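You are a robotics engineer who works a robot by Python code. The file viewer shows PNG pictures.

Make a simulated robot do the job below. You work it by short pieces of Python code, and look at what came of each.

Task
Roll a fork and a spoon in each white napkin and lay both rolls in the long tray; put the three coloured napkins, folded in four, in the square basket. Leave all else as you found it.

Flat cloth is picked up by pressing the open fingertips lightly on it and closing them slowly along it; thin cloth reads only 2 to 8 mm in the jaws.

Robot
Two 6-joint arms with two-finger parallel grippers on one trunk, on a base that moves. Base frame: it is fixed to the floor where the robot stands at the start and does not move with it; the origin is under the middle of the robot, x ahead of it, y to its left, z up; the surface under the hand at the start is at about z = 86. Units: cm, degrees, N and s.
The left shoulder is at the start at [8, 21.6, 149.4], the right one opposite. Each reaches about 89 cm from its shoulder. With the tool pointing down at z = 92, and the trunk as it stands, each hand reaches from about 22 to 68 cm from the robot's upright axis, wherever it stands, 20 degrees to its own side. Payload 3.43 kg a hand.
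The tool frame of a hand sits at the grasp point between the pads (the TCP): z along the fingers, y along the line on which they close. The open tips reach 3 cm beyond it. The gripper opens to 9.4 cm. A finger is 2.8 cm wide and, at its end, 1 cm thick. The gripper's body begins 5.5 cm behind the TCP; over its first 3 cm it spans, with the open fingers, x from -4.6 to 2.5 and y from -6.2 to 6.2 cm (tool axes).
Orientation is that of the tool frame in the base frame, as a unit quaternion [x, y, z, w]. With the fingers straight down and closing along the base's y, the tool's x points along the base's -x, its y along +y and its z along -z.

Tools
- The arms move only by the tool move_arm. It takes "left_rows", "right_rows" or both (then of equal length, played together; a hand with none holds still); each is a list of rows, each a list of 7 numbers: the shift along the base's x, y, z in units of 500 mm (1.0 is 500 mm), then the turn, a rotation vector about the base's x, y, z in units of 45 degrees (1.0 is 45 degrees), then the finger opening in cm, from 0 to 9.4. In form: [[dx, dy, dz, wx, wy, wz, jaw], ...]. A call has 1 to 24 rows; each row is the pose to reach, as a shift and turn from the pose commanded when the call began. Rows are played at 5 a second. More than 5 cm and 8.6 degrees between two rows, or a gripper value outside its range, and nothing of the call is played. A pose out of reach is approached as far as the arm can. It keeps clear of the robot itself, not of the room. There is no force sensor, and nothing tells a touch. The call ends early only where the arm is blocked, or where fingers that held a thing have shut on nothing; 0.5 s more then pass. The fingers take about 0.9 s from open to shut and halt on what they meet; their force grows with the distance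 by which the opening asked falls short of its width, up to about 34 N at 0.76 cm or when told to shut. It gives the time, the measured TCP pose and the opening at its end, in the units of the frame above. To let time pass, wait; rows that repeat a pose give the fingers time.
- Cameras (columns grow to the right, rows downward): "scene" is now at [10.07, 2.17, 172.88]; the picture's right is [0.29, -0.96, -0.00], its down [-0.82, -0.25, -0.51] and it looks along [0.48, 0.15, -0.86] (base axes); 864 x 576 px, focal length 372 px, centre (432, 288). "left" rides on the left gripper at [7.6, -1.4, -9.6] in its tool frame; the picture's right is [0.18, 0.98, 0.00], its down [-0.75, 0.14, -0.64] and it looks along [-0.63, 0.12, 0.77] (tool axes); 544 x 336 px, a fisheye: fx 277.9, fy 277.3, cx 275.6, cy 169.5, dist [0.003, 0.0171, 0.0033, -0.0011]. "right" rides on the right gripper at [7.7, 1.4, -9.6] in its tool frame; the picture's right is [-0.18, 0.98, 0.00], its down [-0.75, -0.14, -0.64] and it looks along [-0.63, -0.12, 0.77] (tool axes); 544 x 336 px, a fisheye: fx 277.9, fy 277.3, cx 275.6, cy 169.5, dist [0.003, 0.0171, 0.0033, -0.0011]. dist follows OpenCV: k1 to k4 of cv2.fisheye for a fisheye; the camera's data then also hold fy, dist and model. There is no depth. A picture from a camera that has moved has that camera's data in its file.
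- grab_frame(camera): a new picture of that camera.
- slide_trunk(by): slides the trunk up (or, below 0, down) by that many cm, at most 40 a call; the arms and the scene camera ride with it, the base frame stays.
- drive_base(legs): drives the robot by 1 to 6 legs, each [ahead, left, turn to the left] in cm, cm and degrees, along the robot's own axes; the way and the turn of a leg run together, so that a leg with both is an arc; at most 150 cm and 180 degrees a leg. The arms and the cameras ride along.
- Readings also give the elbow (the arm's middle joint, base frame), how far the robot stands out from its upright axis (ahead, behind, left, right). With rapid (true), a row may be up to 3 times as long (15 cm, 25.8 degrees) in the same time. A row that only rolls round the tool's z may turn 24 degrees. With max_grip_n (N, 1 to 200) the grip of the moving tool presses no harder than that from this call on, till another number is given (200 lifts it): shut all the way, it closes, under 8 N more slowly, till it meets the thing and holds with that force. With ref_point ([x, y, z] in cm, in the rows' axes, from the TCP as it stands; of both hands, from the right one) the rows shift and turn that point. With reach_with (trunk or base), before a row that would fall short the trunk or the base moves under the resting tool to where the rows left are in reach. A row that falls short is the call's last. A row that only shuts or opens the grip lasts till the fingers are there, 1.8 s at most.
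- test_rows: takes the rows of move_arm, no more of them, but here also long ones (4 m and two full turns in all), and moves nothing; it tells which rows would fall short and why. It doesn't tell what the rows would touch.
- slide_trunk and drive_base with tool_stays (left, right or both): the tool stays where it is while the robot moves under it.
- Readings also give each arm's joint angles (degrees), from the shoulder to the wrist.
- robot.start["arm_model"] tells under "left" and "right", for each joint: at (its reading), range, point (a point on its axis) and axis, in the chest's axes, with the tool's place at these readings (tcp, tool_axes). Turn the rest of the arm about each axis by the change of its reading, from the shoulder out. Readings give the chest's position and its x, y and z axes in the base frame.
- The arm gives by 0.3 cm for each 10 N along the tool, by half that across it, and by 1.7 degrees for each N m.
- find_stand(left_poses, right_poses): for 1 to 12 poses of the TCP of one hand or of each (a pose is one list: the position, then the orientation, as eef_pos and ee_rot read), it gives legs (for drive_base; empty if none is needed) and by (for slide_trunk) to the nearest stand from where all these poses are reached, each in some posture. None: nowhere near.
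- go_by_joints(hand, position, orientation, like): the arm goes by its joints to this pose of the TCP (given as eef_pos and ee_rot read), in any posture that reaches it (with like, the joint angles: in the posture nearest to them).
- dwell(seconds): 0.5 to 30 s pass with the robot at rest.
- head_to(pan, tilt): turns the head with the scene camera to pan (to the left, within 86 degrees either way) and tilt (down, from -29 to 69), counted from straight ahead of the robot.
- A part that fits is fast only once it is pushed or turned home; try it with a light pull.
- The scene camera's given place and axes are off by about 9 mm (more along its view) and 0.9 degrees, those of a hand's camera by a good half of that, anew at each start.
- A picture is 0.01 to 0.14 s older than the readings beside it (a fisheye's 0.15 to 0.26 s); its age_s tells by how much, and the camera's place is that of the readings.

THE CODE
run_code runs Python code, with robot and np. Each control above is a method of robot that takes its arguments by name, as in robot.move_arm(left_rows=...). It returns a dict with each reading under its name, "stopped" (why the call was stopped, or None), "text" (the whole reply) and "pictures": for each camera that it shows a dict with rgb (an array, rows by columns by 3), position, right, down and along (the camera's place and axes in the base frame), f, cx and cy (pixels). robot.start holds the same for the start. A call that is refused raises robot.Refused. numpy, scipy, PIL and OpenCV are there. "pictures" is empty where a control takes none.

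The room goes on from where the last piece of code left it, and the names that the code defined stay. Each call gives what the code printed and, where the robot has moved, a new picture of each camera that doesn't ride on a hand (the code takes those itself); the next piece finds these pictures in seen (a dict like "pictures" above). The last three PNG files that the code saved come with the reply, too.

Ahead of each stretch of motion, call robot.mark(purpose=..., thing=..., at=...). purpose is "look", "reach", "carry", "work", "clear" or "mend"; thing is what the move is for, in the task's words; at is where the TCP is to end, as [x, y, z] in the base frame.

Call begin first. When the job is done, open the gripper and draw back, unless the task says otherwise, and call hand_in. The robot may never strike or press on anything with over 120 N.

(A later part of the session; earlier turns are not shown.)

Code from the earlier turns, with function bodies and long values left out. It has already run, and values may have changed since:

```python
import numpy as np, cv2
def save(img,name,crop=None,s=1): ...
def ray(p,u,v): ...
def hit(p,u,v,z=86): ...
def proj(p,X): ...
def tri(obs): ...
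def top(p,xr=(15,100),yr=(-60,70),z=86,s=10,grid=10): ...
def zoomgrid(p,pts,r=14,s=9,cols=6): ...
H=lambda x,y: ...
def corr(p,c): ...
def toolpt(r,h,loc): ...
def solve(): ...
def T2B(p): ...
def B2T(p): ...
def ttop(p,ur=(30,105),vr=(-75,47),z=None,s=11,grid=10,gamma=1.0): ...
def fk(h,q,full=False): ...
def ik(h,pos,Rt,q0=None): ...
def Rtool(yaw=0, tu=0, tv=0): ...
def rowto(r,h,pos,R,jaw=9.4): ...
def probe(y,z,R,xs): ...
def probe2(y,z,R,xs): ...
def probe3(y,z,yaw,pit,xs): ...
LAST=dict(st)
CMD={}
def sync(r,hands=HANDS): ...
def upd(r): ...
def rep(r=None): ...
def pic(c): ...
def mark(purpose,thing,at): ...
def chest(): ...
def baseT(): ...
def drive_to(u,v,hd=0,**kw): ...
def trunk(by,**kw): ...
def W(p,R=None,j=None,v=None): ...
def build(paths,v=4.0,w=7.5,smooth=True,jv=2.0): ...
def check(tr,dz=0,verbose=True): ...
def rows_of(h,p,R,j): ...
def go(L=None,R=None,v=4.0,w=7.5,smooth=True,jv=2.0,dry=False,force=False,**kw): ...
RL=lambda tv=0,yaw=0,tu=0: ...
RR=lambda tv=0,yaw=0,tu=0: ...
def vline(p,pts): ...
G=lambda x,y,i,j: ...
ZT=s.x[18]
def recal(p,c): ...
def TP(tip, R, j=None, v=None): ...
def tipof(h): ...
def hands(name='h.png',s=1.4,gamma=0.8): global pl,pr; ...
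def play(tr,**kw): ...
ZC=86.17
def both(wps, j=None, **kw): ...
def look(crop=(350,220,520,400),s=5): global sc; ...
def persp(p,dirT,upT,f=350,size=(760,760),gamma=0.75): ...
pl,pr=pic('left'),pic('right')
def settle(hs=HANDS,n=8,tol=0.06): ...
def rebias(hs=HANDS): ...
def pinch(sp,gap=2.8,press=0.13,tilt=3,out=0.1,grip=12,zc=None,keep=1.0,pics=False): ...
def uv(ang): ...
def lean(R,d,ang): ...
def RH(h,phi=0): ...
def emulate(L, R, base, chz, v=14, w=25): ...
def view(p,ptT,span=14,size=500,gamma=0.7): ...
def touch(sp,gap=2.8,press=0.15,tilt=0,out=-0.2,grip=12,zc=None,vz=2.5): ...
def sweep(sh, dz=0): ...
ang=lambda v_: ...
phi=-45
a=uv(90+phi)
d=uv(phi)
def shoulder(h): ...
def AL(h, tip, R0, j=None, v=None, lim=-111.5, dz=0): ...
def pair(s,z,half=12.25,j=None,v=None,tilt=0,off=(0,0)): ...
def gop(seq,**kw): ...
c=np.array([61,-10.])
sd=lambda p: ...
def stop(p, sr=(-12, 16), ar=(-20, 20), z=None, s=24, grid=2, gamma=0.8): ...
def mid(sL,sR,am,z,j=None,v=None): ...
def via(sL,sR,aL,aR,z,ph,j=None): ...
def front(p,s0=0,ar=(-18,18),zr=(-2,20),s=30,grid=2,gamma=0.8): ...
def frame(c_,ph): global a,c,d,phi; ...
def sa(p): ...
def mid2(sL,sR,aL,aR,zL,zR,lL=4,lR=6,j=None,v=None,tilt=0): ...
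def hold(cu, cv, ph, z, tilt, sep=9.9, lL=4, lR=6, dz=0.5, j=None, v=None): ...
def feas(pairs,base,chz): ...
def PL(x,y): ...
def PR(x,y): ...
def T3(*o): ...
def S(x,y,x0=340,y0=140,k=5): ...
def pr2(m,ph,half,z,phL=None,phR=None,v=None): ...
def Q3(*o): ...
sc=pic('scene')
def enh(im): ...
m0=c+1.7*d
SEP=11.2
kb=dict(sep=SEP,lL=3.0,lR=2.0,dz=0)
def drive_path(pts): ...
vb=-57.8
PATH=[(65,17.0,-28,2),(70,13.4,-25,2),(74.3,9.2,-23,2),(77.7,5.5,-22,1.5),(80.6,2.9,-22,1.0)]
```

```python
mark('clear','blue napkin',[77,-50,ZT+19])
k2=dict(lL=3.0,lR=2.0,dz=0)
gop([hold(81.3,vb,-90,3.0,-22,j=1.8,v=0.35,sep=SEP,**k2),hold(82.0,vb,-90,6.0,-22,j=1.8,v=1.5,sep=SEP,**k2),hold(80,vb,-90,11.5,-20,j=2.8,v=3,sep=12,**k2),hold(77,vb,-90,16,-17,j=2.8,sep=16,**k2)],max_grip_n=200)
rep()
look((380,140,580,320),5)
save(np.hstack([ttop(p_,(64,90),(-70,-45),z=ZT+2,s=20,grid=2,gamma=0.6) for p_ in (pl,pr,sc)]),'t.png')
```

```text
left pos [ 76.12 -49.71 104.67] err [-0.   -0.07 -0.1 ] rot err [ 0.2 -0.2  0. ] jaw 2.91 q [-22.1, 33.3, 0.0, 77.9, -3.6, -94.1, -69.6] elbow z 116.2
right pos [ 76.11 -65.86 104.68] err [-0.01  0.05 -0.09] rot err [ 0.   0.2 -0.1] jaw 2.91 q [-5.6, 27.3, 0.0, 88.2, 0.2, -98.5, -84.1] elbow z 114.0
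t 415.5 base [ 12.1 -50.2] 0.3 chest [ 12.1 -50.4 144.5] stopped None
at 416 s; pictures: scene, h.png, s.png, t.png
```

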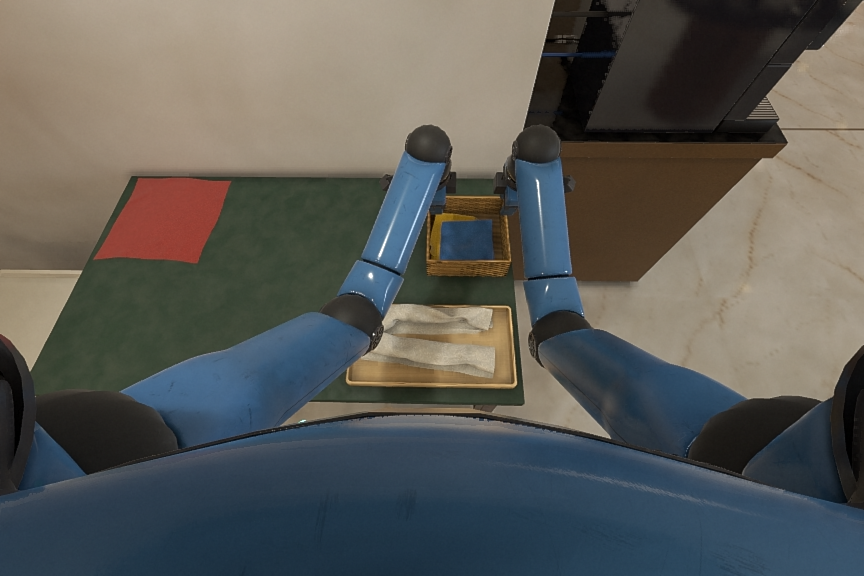

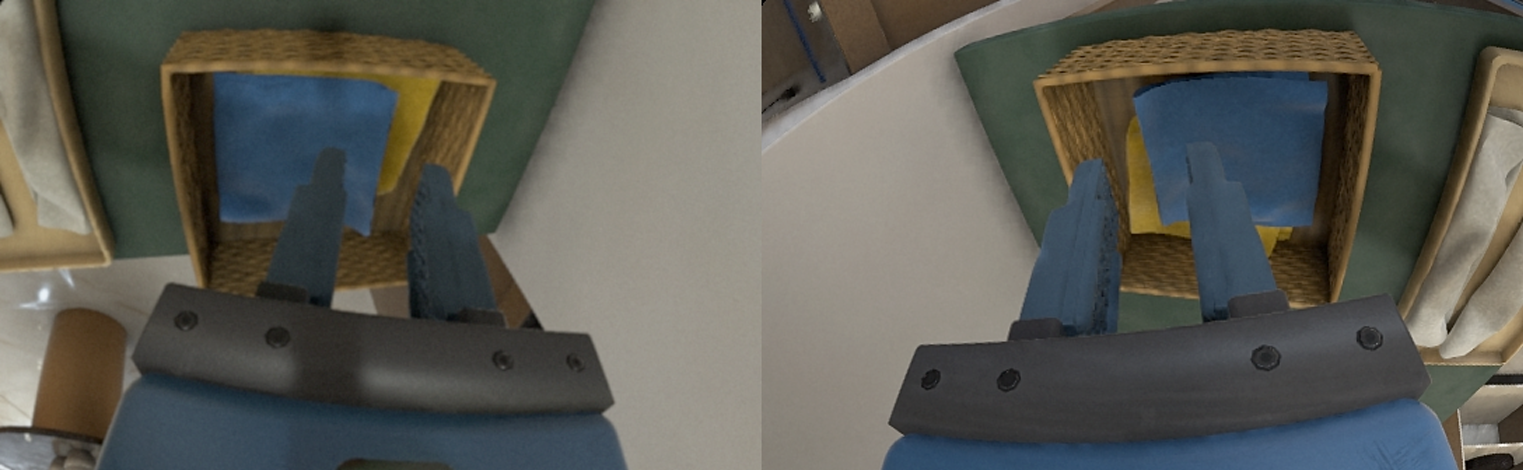

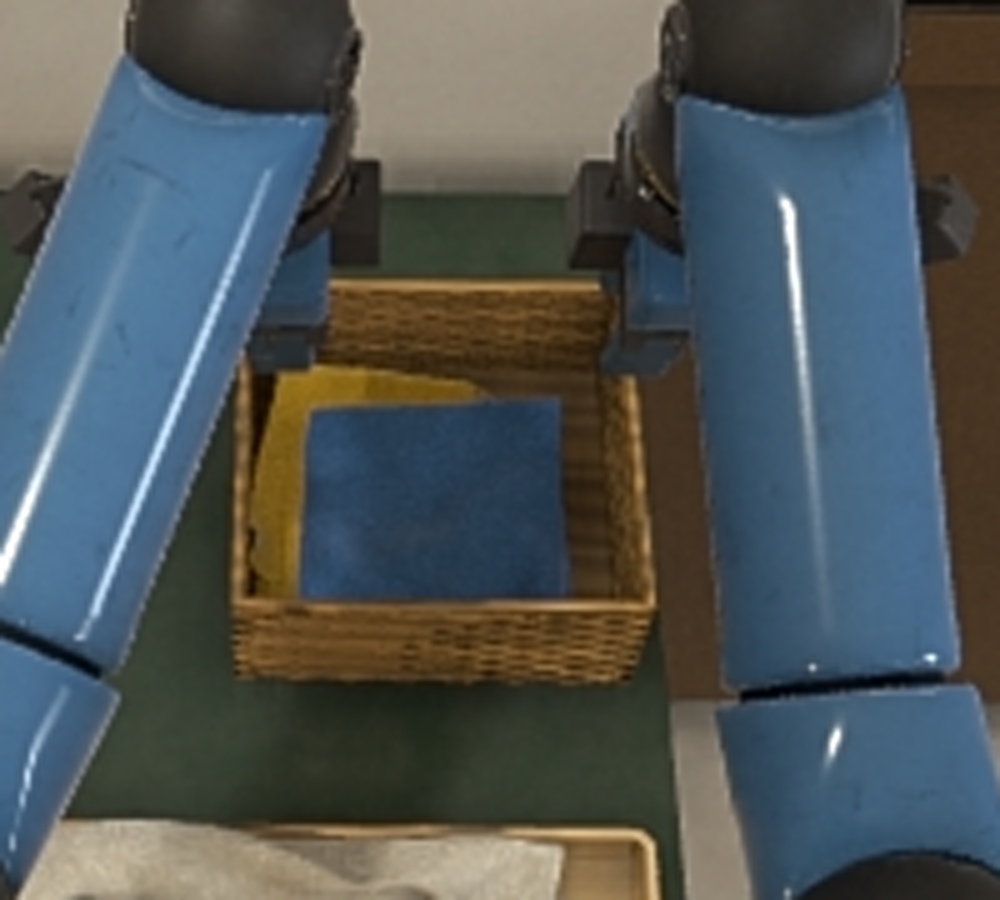

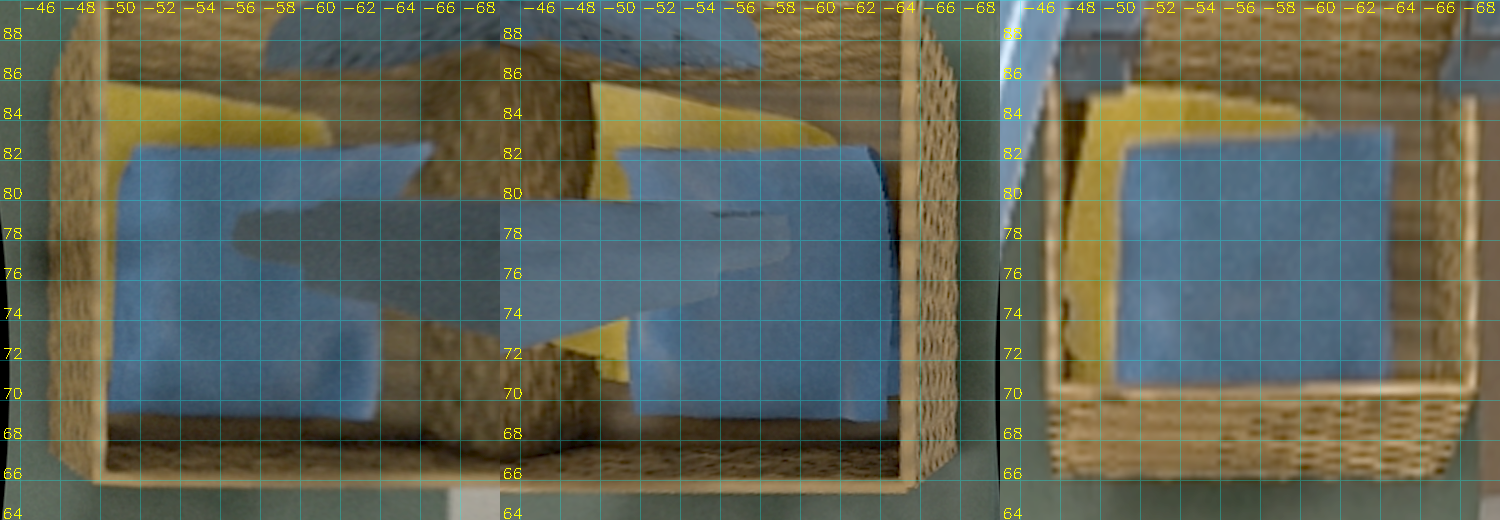

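```python
for base,chz in (((10,12),141),((10,12),139.5),((11,11),140),((10.5,12),140)):
    P=[(TP([73.7,38.5,ZC],RH('left',0)),TP([73.1,14.5,ZC],RH('right',0)))]
    print(base,chz,feas(P,base,chz))
print([l for l in LAST['text'].split('\n') if 'stands out' in l])
```

```text
(10, 12) 141 [(np.float64(0.0), 53, -89, 28), (np.float64(0.0), 29, -78, 34)]
(10, 12) 139.5 [(np.float64(0.0), 56, -92, 26), (np.float64(0.0), 36, -83, 32)]
(11, 11) 140 [(np.float64(0.0), 58, -92, 26), (np.float64(0.0), 38, -83, 31)]
(10.5, 12) 140 [(np.float64(0.0), 57, -92, 27), (np.float64(0.0), 37, -83, 31)]
['stands out: [67.0, 39.0, 36.0, 33.0]']
at 416 s; pictures: none, as the robot has not moved
```

```python
mark('reach','red napkin',[73.7,38.5,ZC+3])
drive_to(10,10);rep()
trunk(-4.5)
go([TP([73,26,ZT+10],RL(-8),2.8),TP([72.4,38.3,ZT+4.5],RH('left',0),2.8)],[TP([73,5,ZT+10],RR(-8),2.8),TP([71.8,14.6,ZT+4.5],RH('right',0),2.8)])
rep()
look((230,140,530,340),3.6)
save(np.hstack([ttop(pl,(66,82),(30,44),z=ZT+0.2,s=45,grid=1,gamma=0.7),ttop(pr,(66,82),(8,22),z=ZT+0.2,s=45,grid=1,gamma=0.7)]),'t.png')
```

```text
left pos [ 74.25  10.89 104.69] err [0. 0. 0.] rot err [0. 0. 0.] jaw 2.91 q [-22.1, 33.2, 0.0, 78.0, -3.6, -94.1, -69.6] elbow z 116.2
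right pos [ 74.05  -5.25 104.71] err [0. 0. 0.] rot err [0. 0. 0.] jaw 2.91 q [-5.7, 27.3, 0.0, 88.2, 0.2, -98.5, -84.1] elbow z 114.0
t 419.1 base [10.4 11. ] -0.2 chest [ 10.3  11.2 144.5] stopped None
left pos [72.32 38.26 93.43] err [-0.08 -0.04  0.03] rot err [ 0.2 -0.1 -0.2] jaw 2.91 q [6.6, 32.1, 0.0, 69.4, -0.2, -101.4, -96.4] elbow z 111.2
right pos [71.71 14.54 93.34] err [-0.09 -0.06 -0.06] rot err [-0.2  0.  -0.1] jaw 2.91 q [-25.7, 43.0, 0.0, 49.8, -0.1, -92.9, -64.6] elbow z 116.0
t 422.4 base [10.4 11. ] -0.2 chest [ 10.2  10.8 140. ] stopped None
at 422 s; pictures: scene, h.png, s.png, t.png
```

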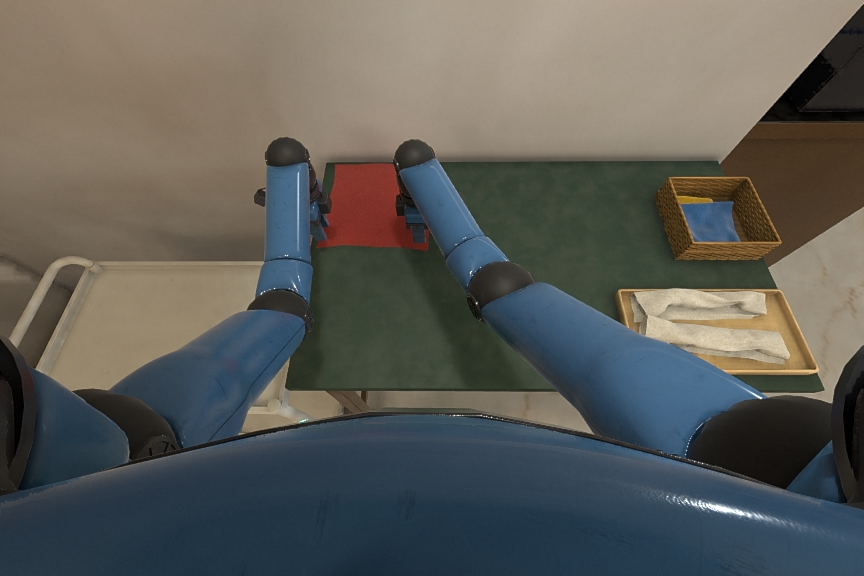

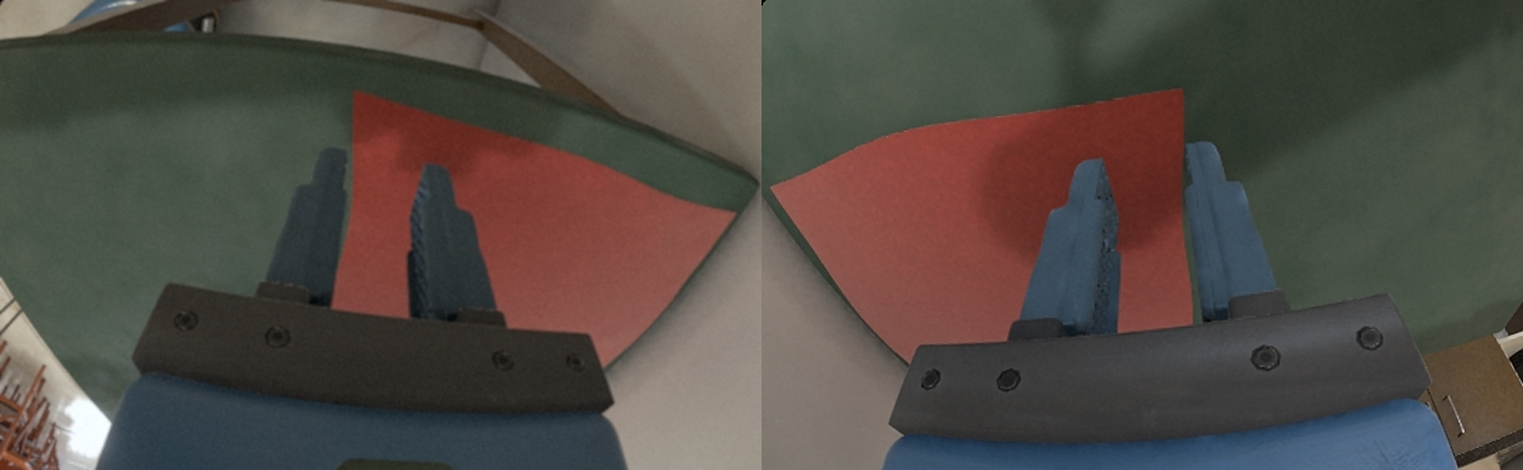

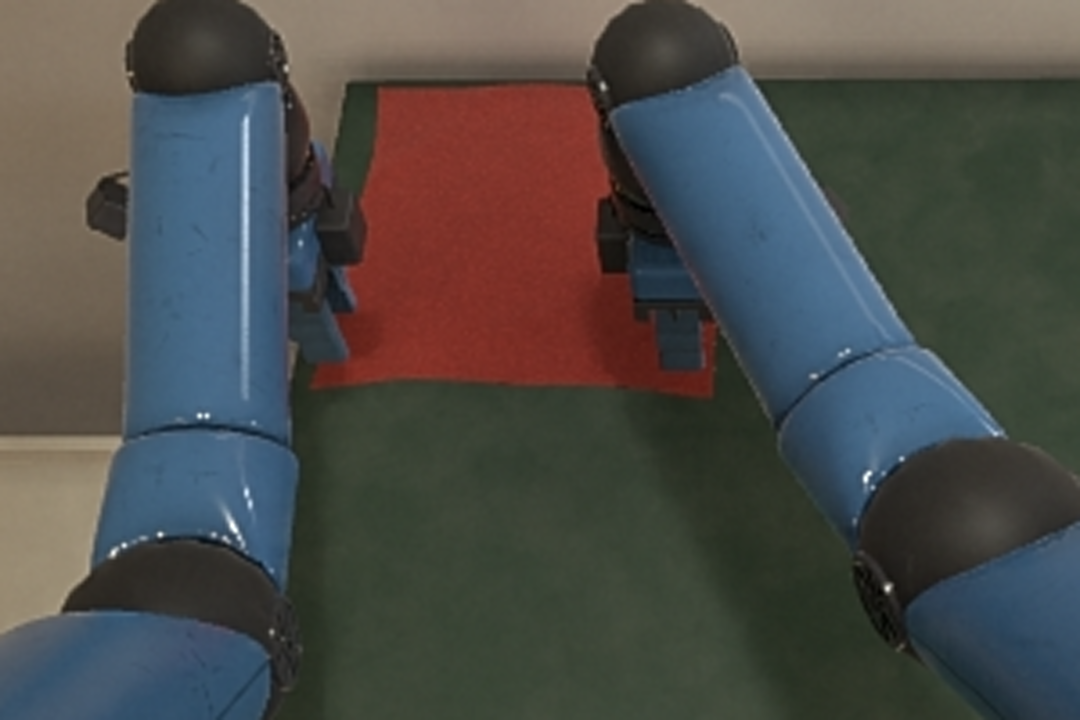

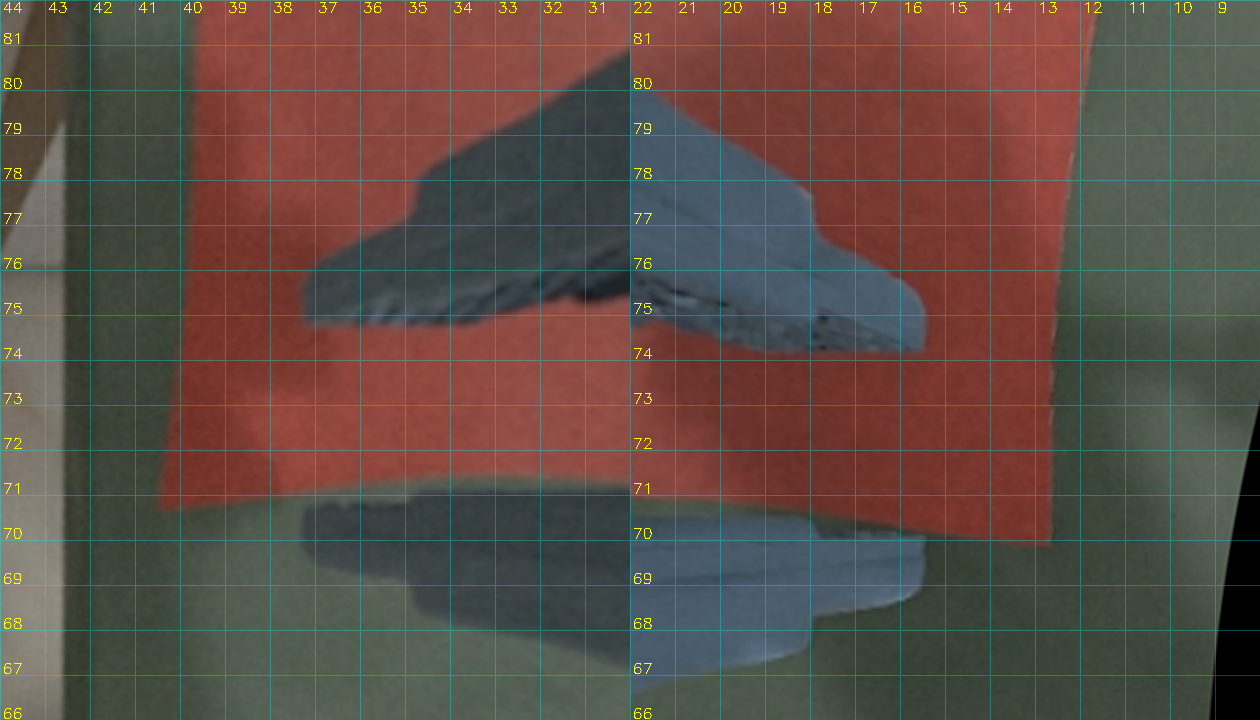

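```python
pinch({'left':((70.9,38.55),uv(7),-90+7),'right':((70.07,14.5),uv(-7),90-7)},gap=2.8,press=0.16,tilt=0,out=-0.3,pics=True)
hands()
```

```text
jaw late [1.86, 2.61]
touch [array([-0.07, -0.08,  0.11]), array([0.05, 0.02, 0.18])]
[0.78, 0.0] 
left pos [73.7  38.86 89.13] err [-0.18 -0.05  0.12] rot err [0.  0.  0.2] jaw 0.78 q [7.0, 35.3, 0.0, 56.1, 0.0, -91.4, -89.5] elbow z 112.5
right pos [72.98 14.14 89.2 ] err [-0.06  0.    0.19] rot err [ 0.1 -0.2 -0.2] jaw 0.0 q [-24.7, 48.4, 0.0, 31.8, 0.1, -80.0, -58.5] elbow z 118.7
t 428.4 base [10.4 10.9] -0.2 chest [ 10.1  10.8 140. ] stopped None
at 428 s; pictures: scene, h0.png, h.png
```

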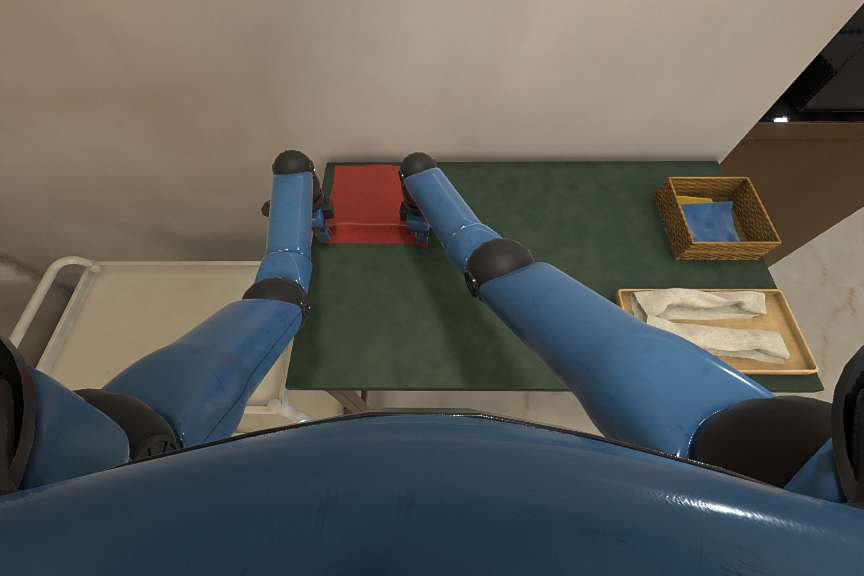

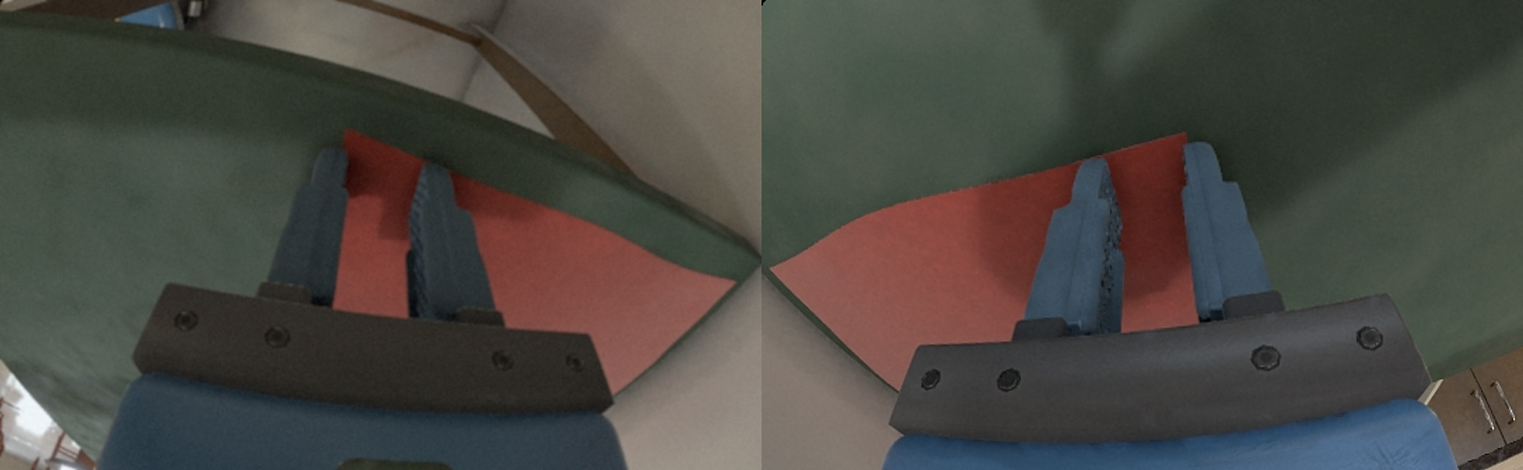

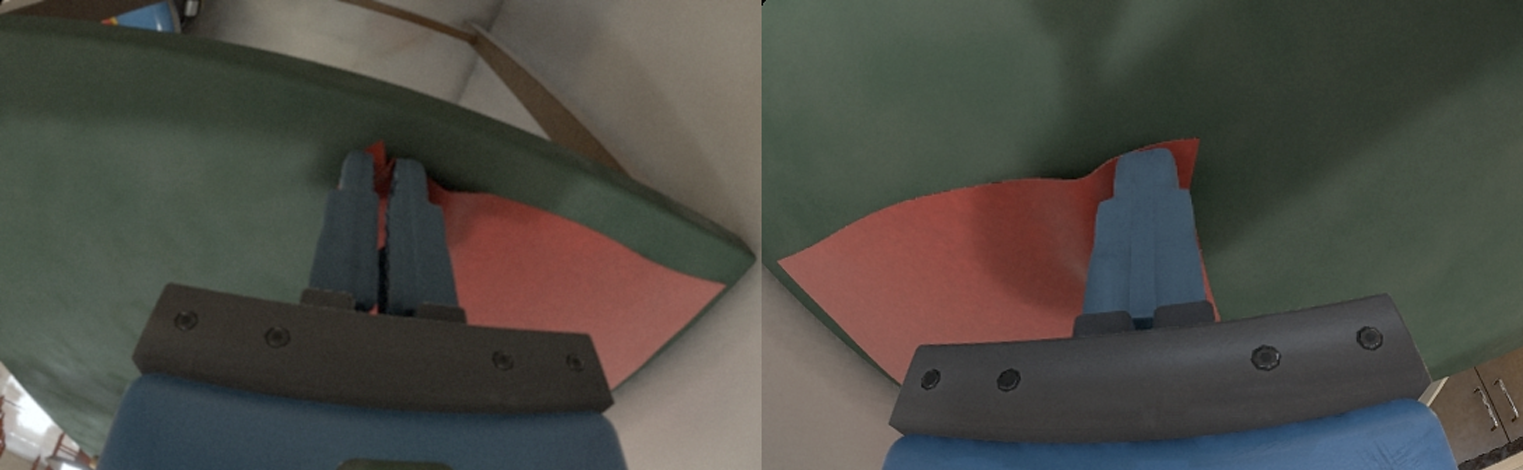

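```python
sc=pic('scene')
save(np.hstack([view(pl,tipof('left')+[0.5,1,0.3],span=8,size=750,gamma=0.6),view(pr,tipof('right')+[0.5,-1,0.3],span=8,size=750,gamma=0.6)]),'v.png')
save(np.hstack([ttop(pl,(68,84),(30,44),z=ZT+0.2,s=45,grid=1,gamma=0.7),ttop(pr,(68,84),(8,22),z=ZT+0.2,s=45,grid=1,gamma=0.7)]),'t.png')
save(ttop(sc,(66,102),(8,44),z=ZT+0.2,s=24,grid=2,gamma=0.7),'t2.png')
```

```text
at 428 s; pictures: v.png, t.png, t2.png
```

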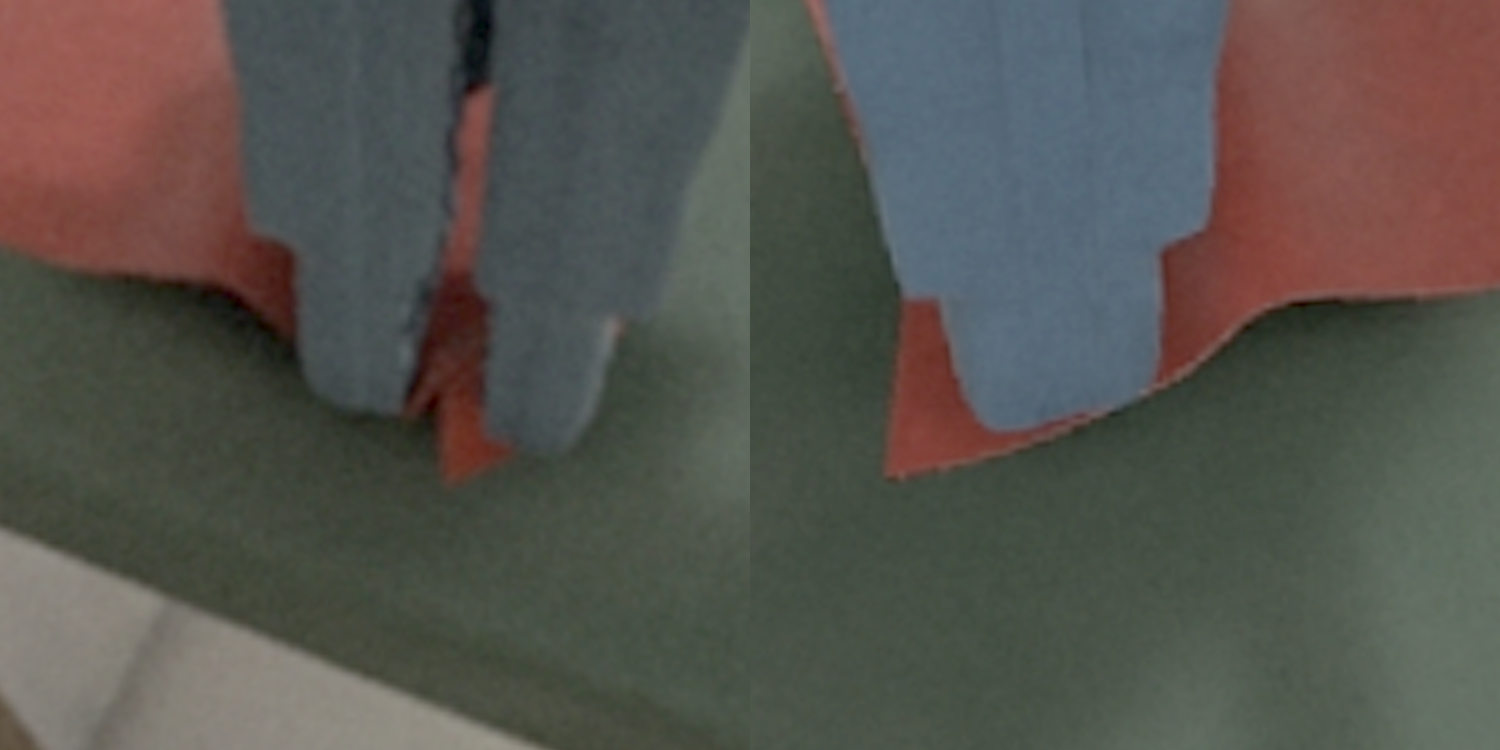

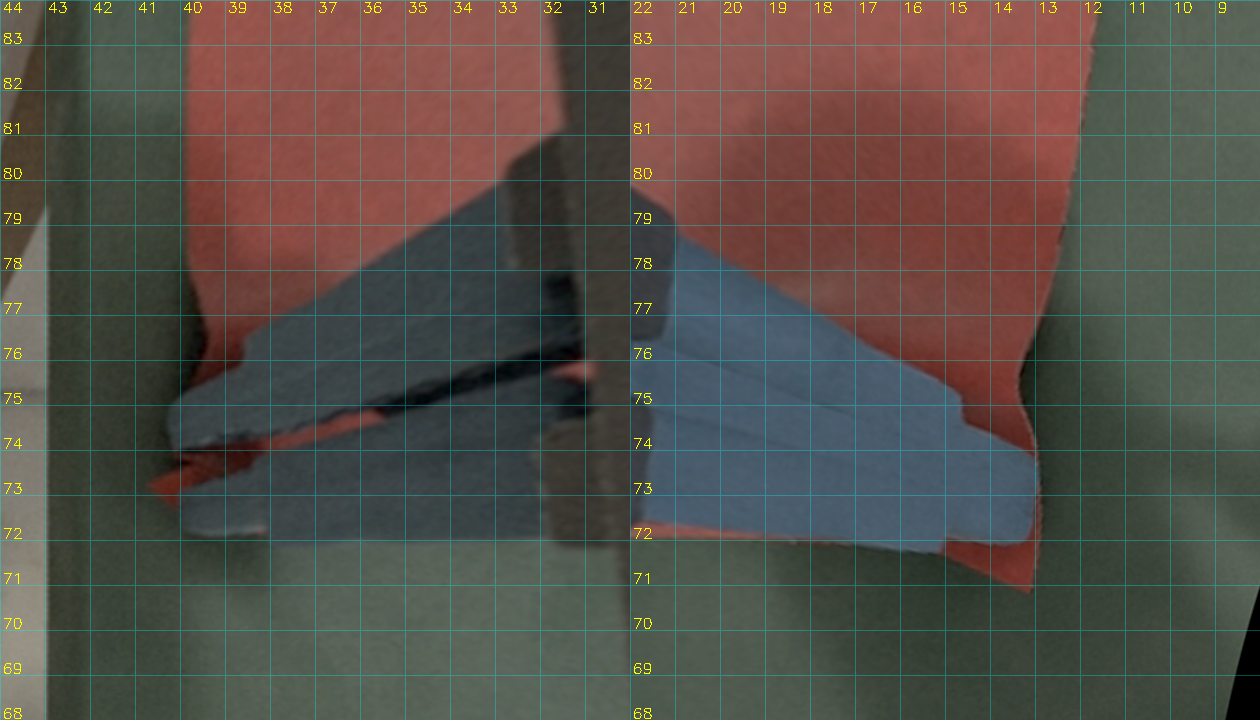

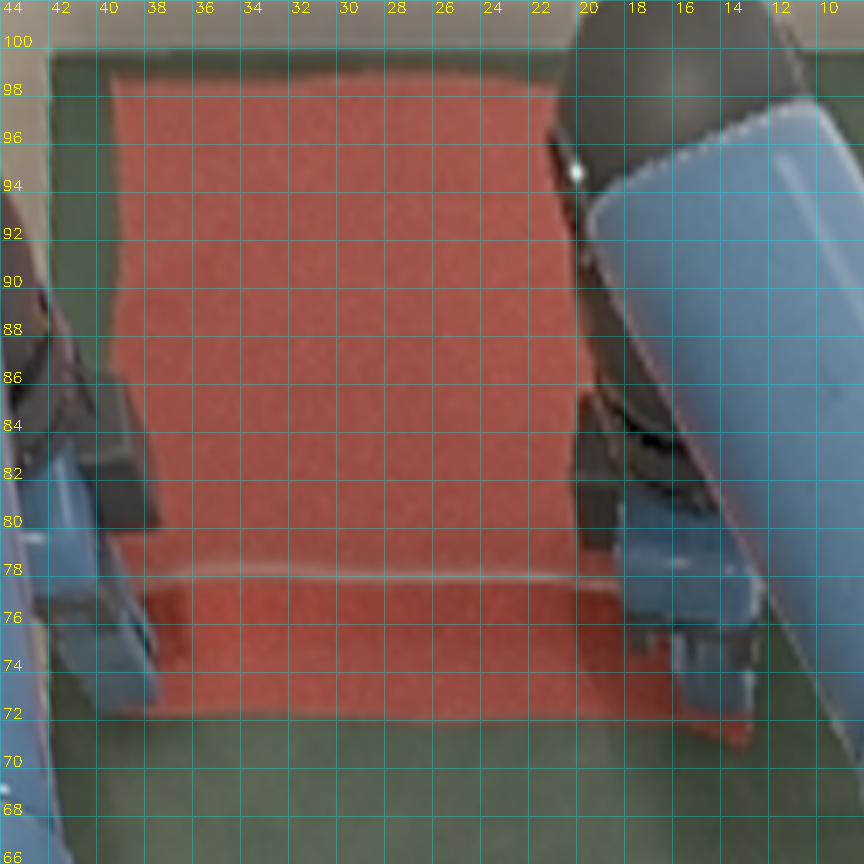

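```python
mark('mend','red napkin',[74,38.7,ZC+3])
tl,tr_=tipof('left'),tipof('right')
go([TP(tl+[0,0,0.9],CMD['left'][1],0,0.8),TP([73.0,38.6,ZT+2.6],CMD['left'][1],3.6,1)],[TP(tr_+[0,0,0.9],CMD['right'][1],0,0.8),TP([72.6,14.7,ZT+2.6],CMD['right'][1],3.6,1)],jv=10,max_grip_n=200)
rep();hands()
save(np.hstack([ttop(pl,(68,84),(30,44),z=ZT+0.2,s=45,grid=1,gamma=0.7),ttop(pr,(68,84),(8,22),z=ZT+0.2,s=45,grid=1,gamma=0.7)]),'t.png')
```

```text
left pos [72.97 38.55 91.47] err [-0.03 -0.05 -0.03] rot err [0.  0.  0.2] jaw 3.6 q [6.8, 33.2, 0.0, 64.1, 0.0, -97.3, -89.2] elbow z 111.7
right pos [72.57 14.62 91.36] err [-0.03 -0.08 -0.14] rot err [ 0.1  0.2 -0.2] jaw 3.6 q [-25.3, 45.9, 0.0, 40.9, 0.2, -86.9, -57.9] elbow z 117.4
t 429.6 base [10.4 10.9] -0.2 chest [ 10.3  10.9 140. ] stopped None
at 430 s; pictures: scene, h.png, t.png
```

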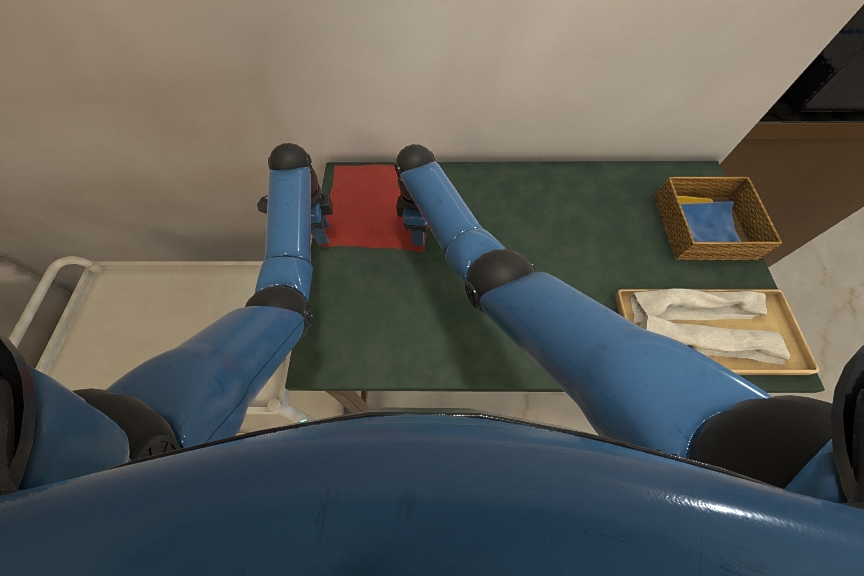

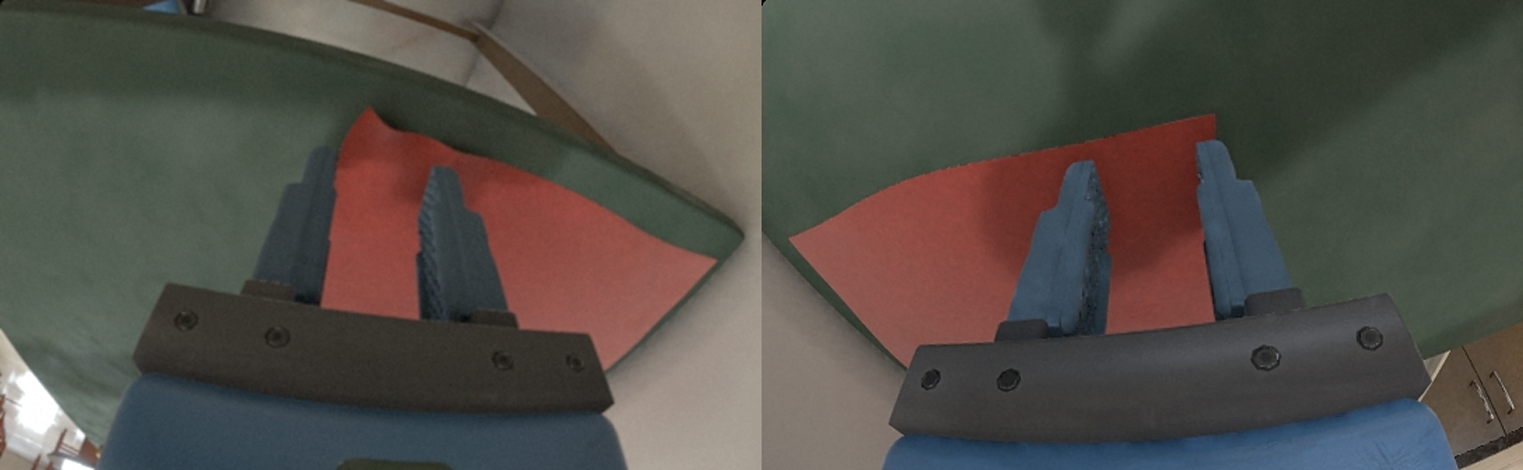

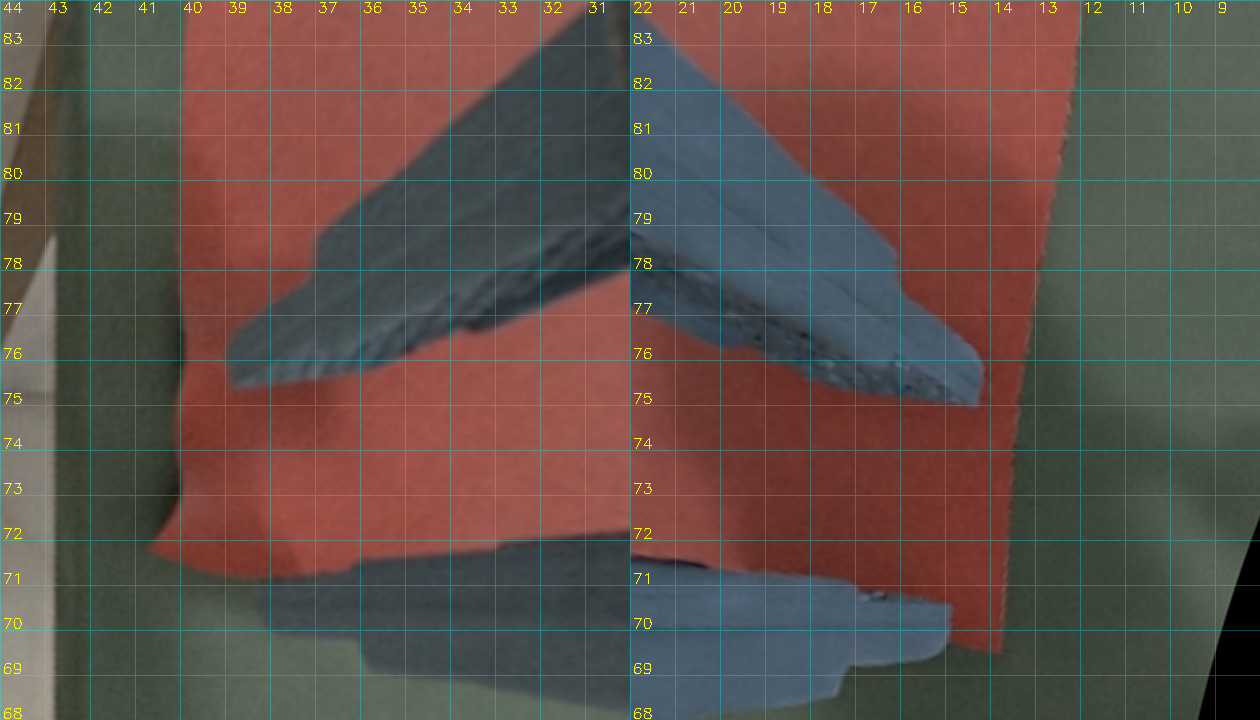

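```python
mark('reach','red napkin',[73.2,38.7,ZC+3])
touch({'left':((71.15,38.6),uv(3),-90+3),'right':((69.8,15.55),uv(-9),90-9)},gap=3.6,press=0.21,tilt=0,out=-0.2,grip=18)
hands('h0.png')
sweep({'left':0*uv(0),'right':0*uv(0)})
hands()
```

```text
touch [array([-0.06, -0.02,  0.16]), array([ 0.03, -0.02,  0.23])]
left pos [73.1  38.63 89.13] err [-0.04 -0.07  0.17] rot err [0.  0.  0.3] jaw 0.21 q [6.9, 34.0, 0.0, 58.3, 0.1, -92.3, -93.3] elbow z 112.0
right pos [71.75 15.23 89.27] err [-0.02 -0.    0.31] rot err [ 0.4 -0.4  0.1] jaw 0.18 q [-26.1, 45.6, 0.0, 37.5, 0.2, -82.6, -55.3] elbow z 117.2
t 435.7 base [10.4 10.9] -0.2 chest [ 10.1  10.8 140. ] stopped None
at 436 s; pictures: scene, h0.png, h.png
```

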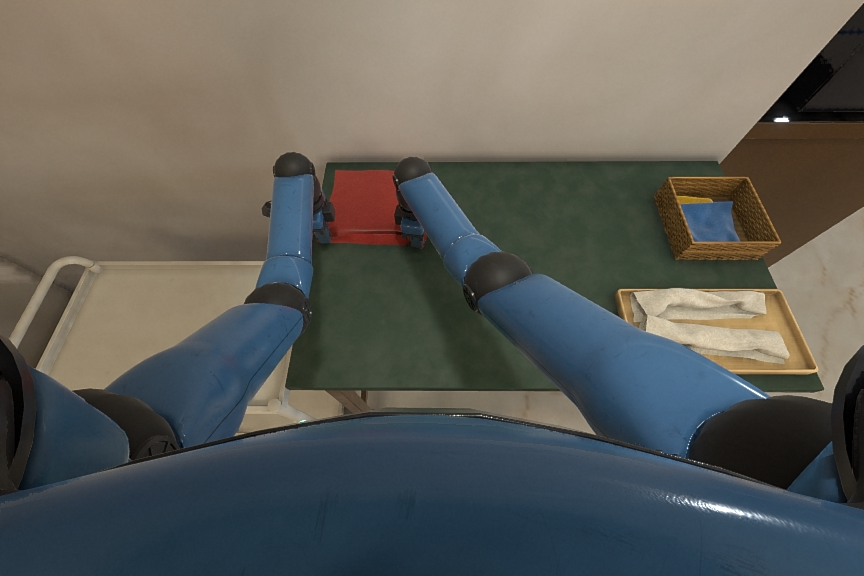

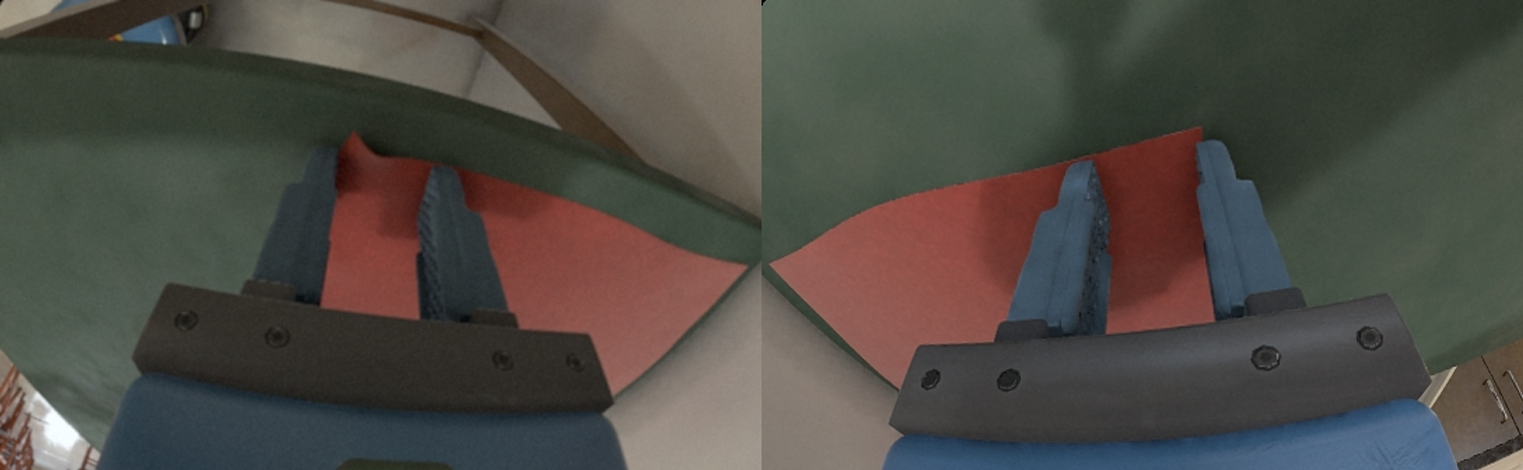

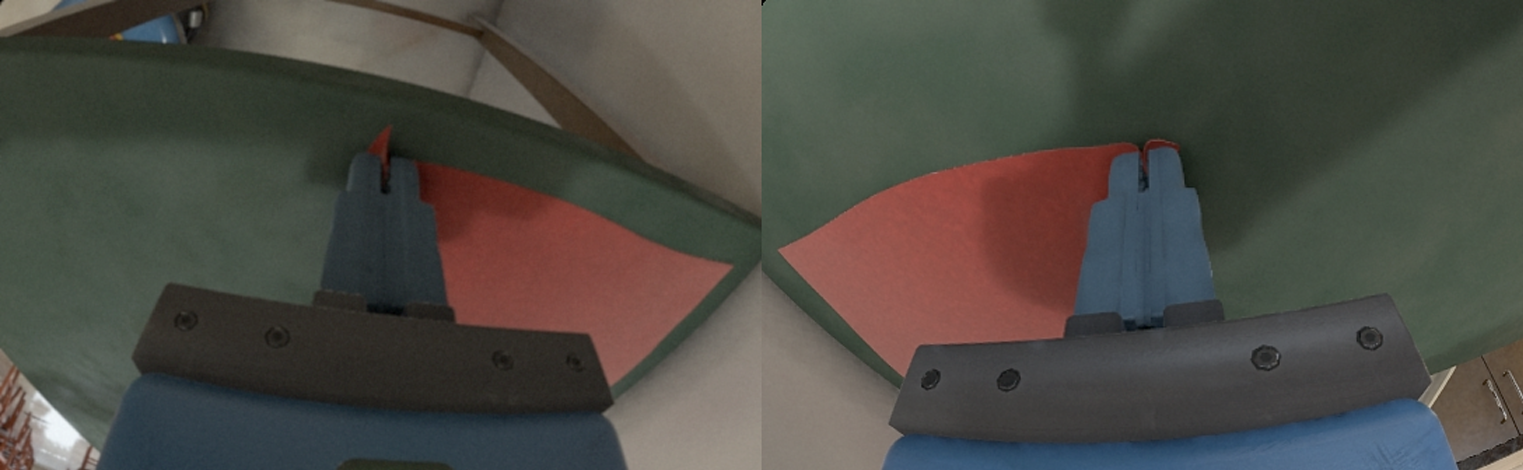

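```python
frame([59.8,12.6],-45)
HF=11.65
mark('carry','red napkin',[*(c+HF*a-9.3*d),ZT+31.5])
trunk(10.4)
seq=[pr2((69.5,25.5),-7,HF,21),pr2((62,22),-28,HF,28.3),pair(-9.3,28.3,HF,v=2.2)]
gop(seq,v=3.2,max_grip_n=14)
rep()
look((300,100,580,400),3.3)
```

```text
left pos [ 60.13  27.54 116.96] err [-0.02 -0.03  0.06] rot err [ 0.  -0.1 -0.4] jaw 0.21 q [-6.2, 7.5, 0.0, 128.8, 0.1, -110.2, -128.8] elbow z 115.0
right pos [ 43.91  10.06 116.94] err [0.02 0.01 0.09] rot err [ 0.1  0.6 -0.1] jaw 0.18 q [-38.9, -6.4, 0.0, 144.4, 0.5, -110.4, -5.9] elbow z 114.0
t 441.0 base [10.4 10.9] -0.2 chest [ 10.3  10.9 150.4] stopped None
at 442 s; pictures: scene, h.png, s.png
```

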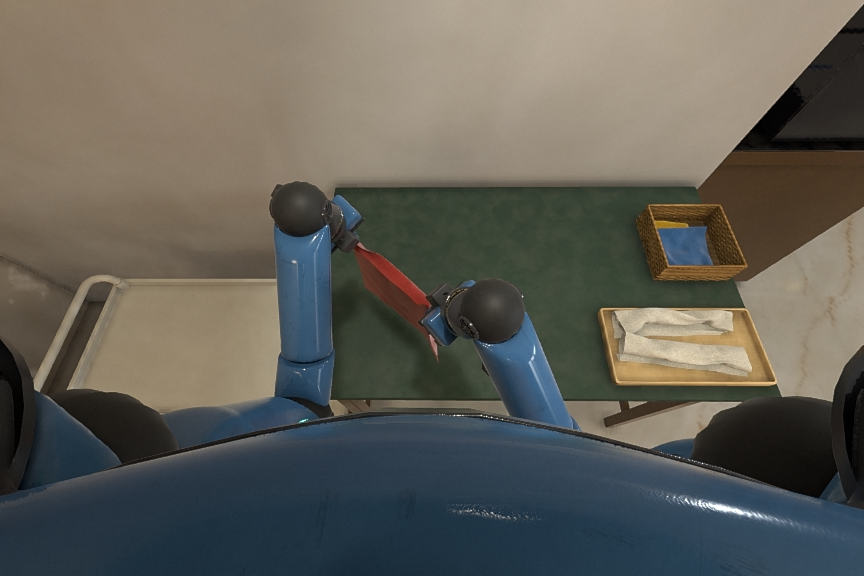

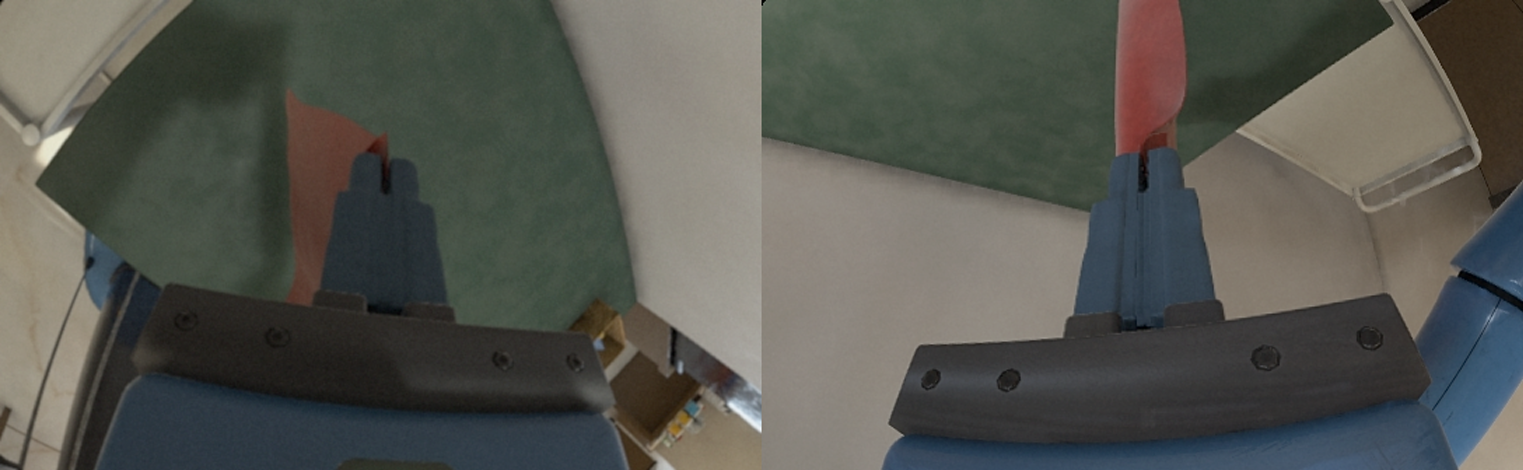

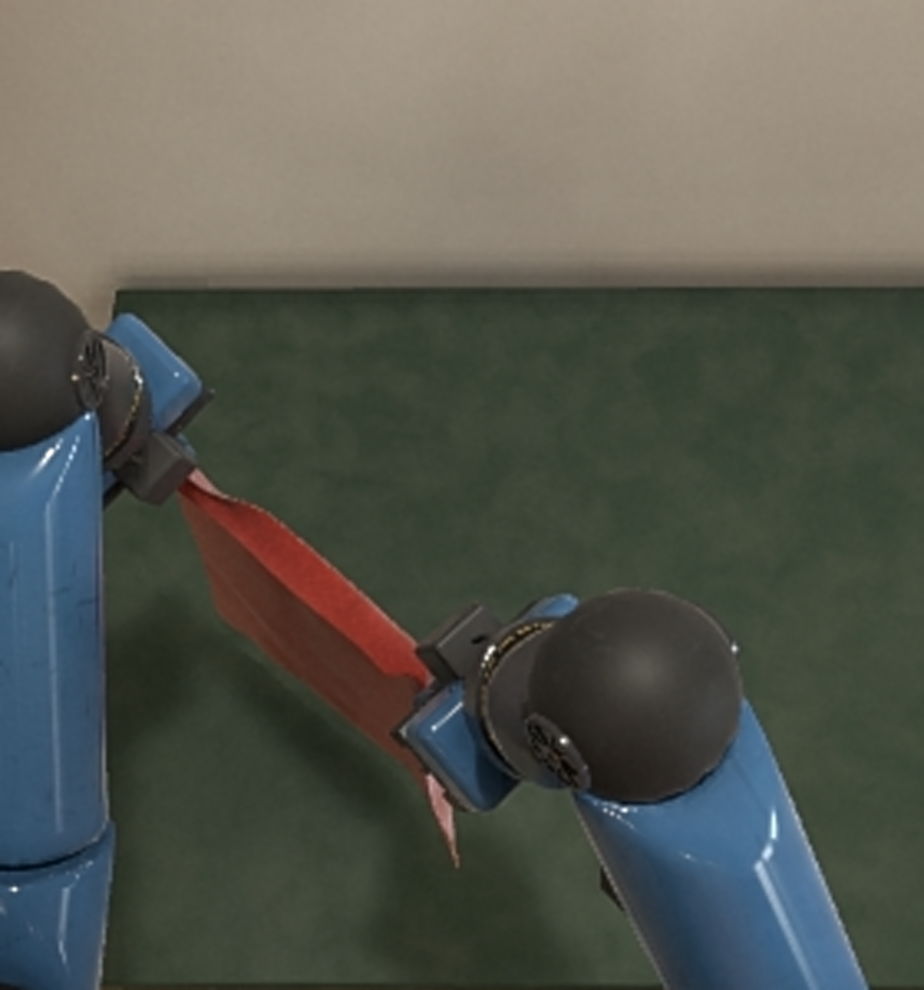

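```python
hands();sc=pic('scene')
save(np.vstack([np.hstack([stop(p_,(-15,-3),(-18,18),z=ZT+z_,s=21,grid=2,gamma=0.6) for p_ in (pl,sc)]) for z_ in (2.5,3.5,4.5)]),'t.png')
```

```text
at 442 s; pictures: h.png, t.png
```

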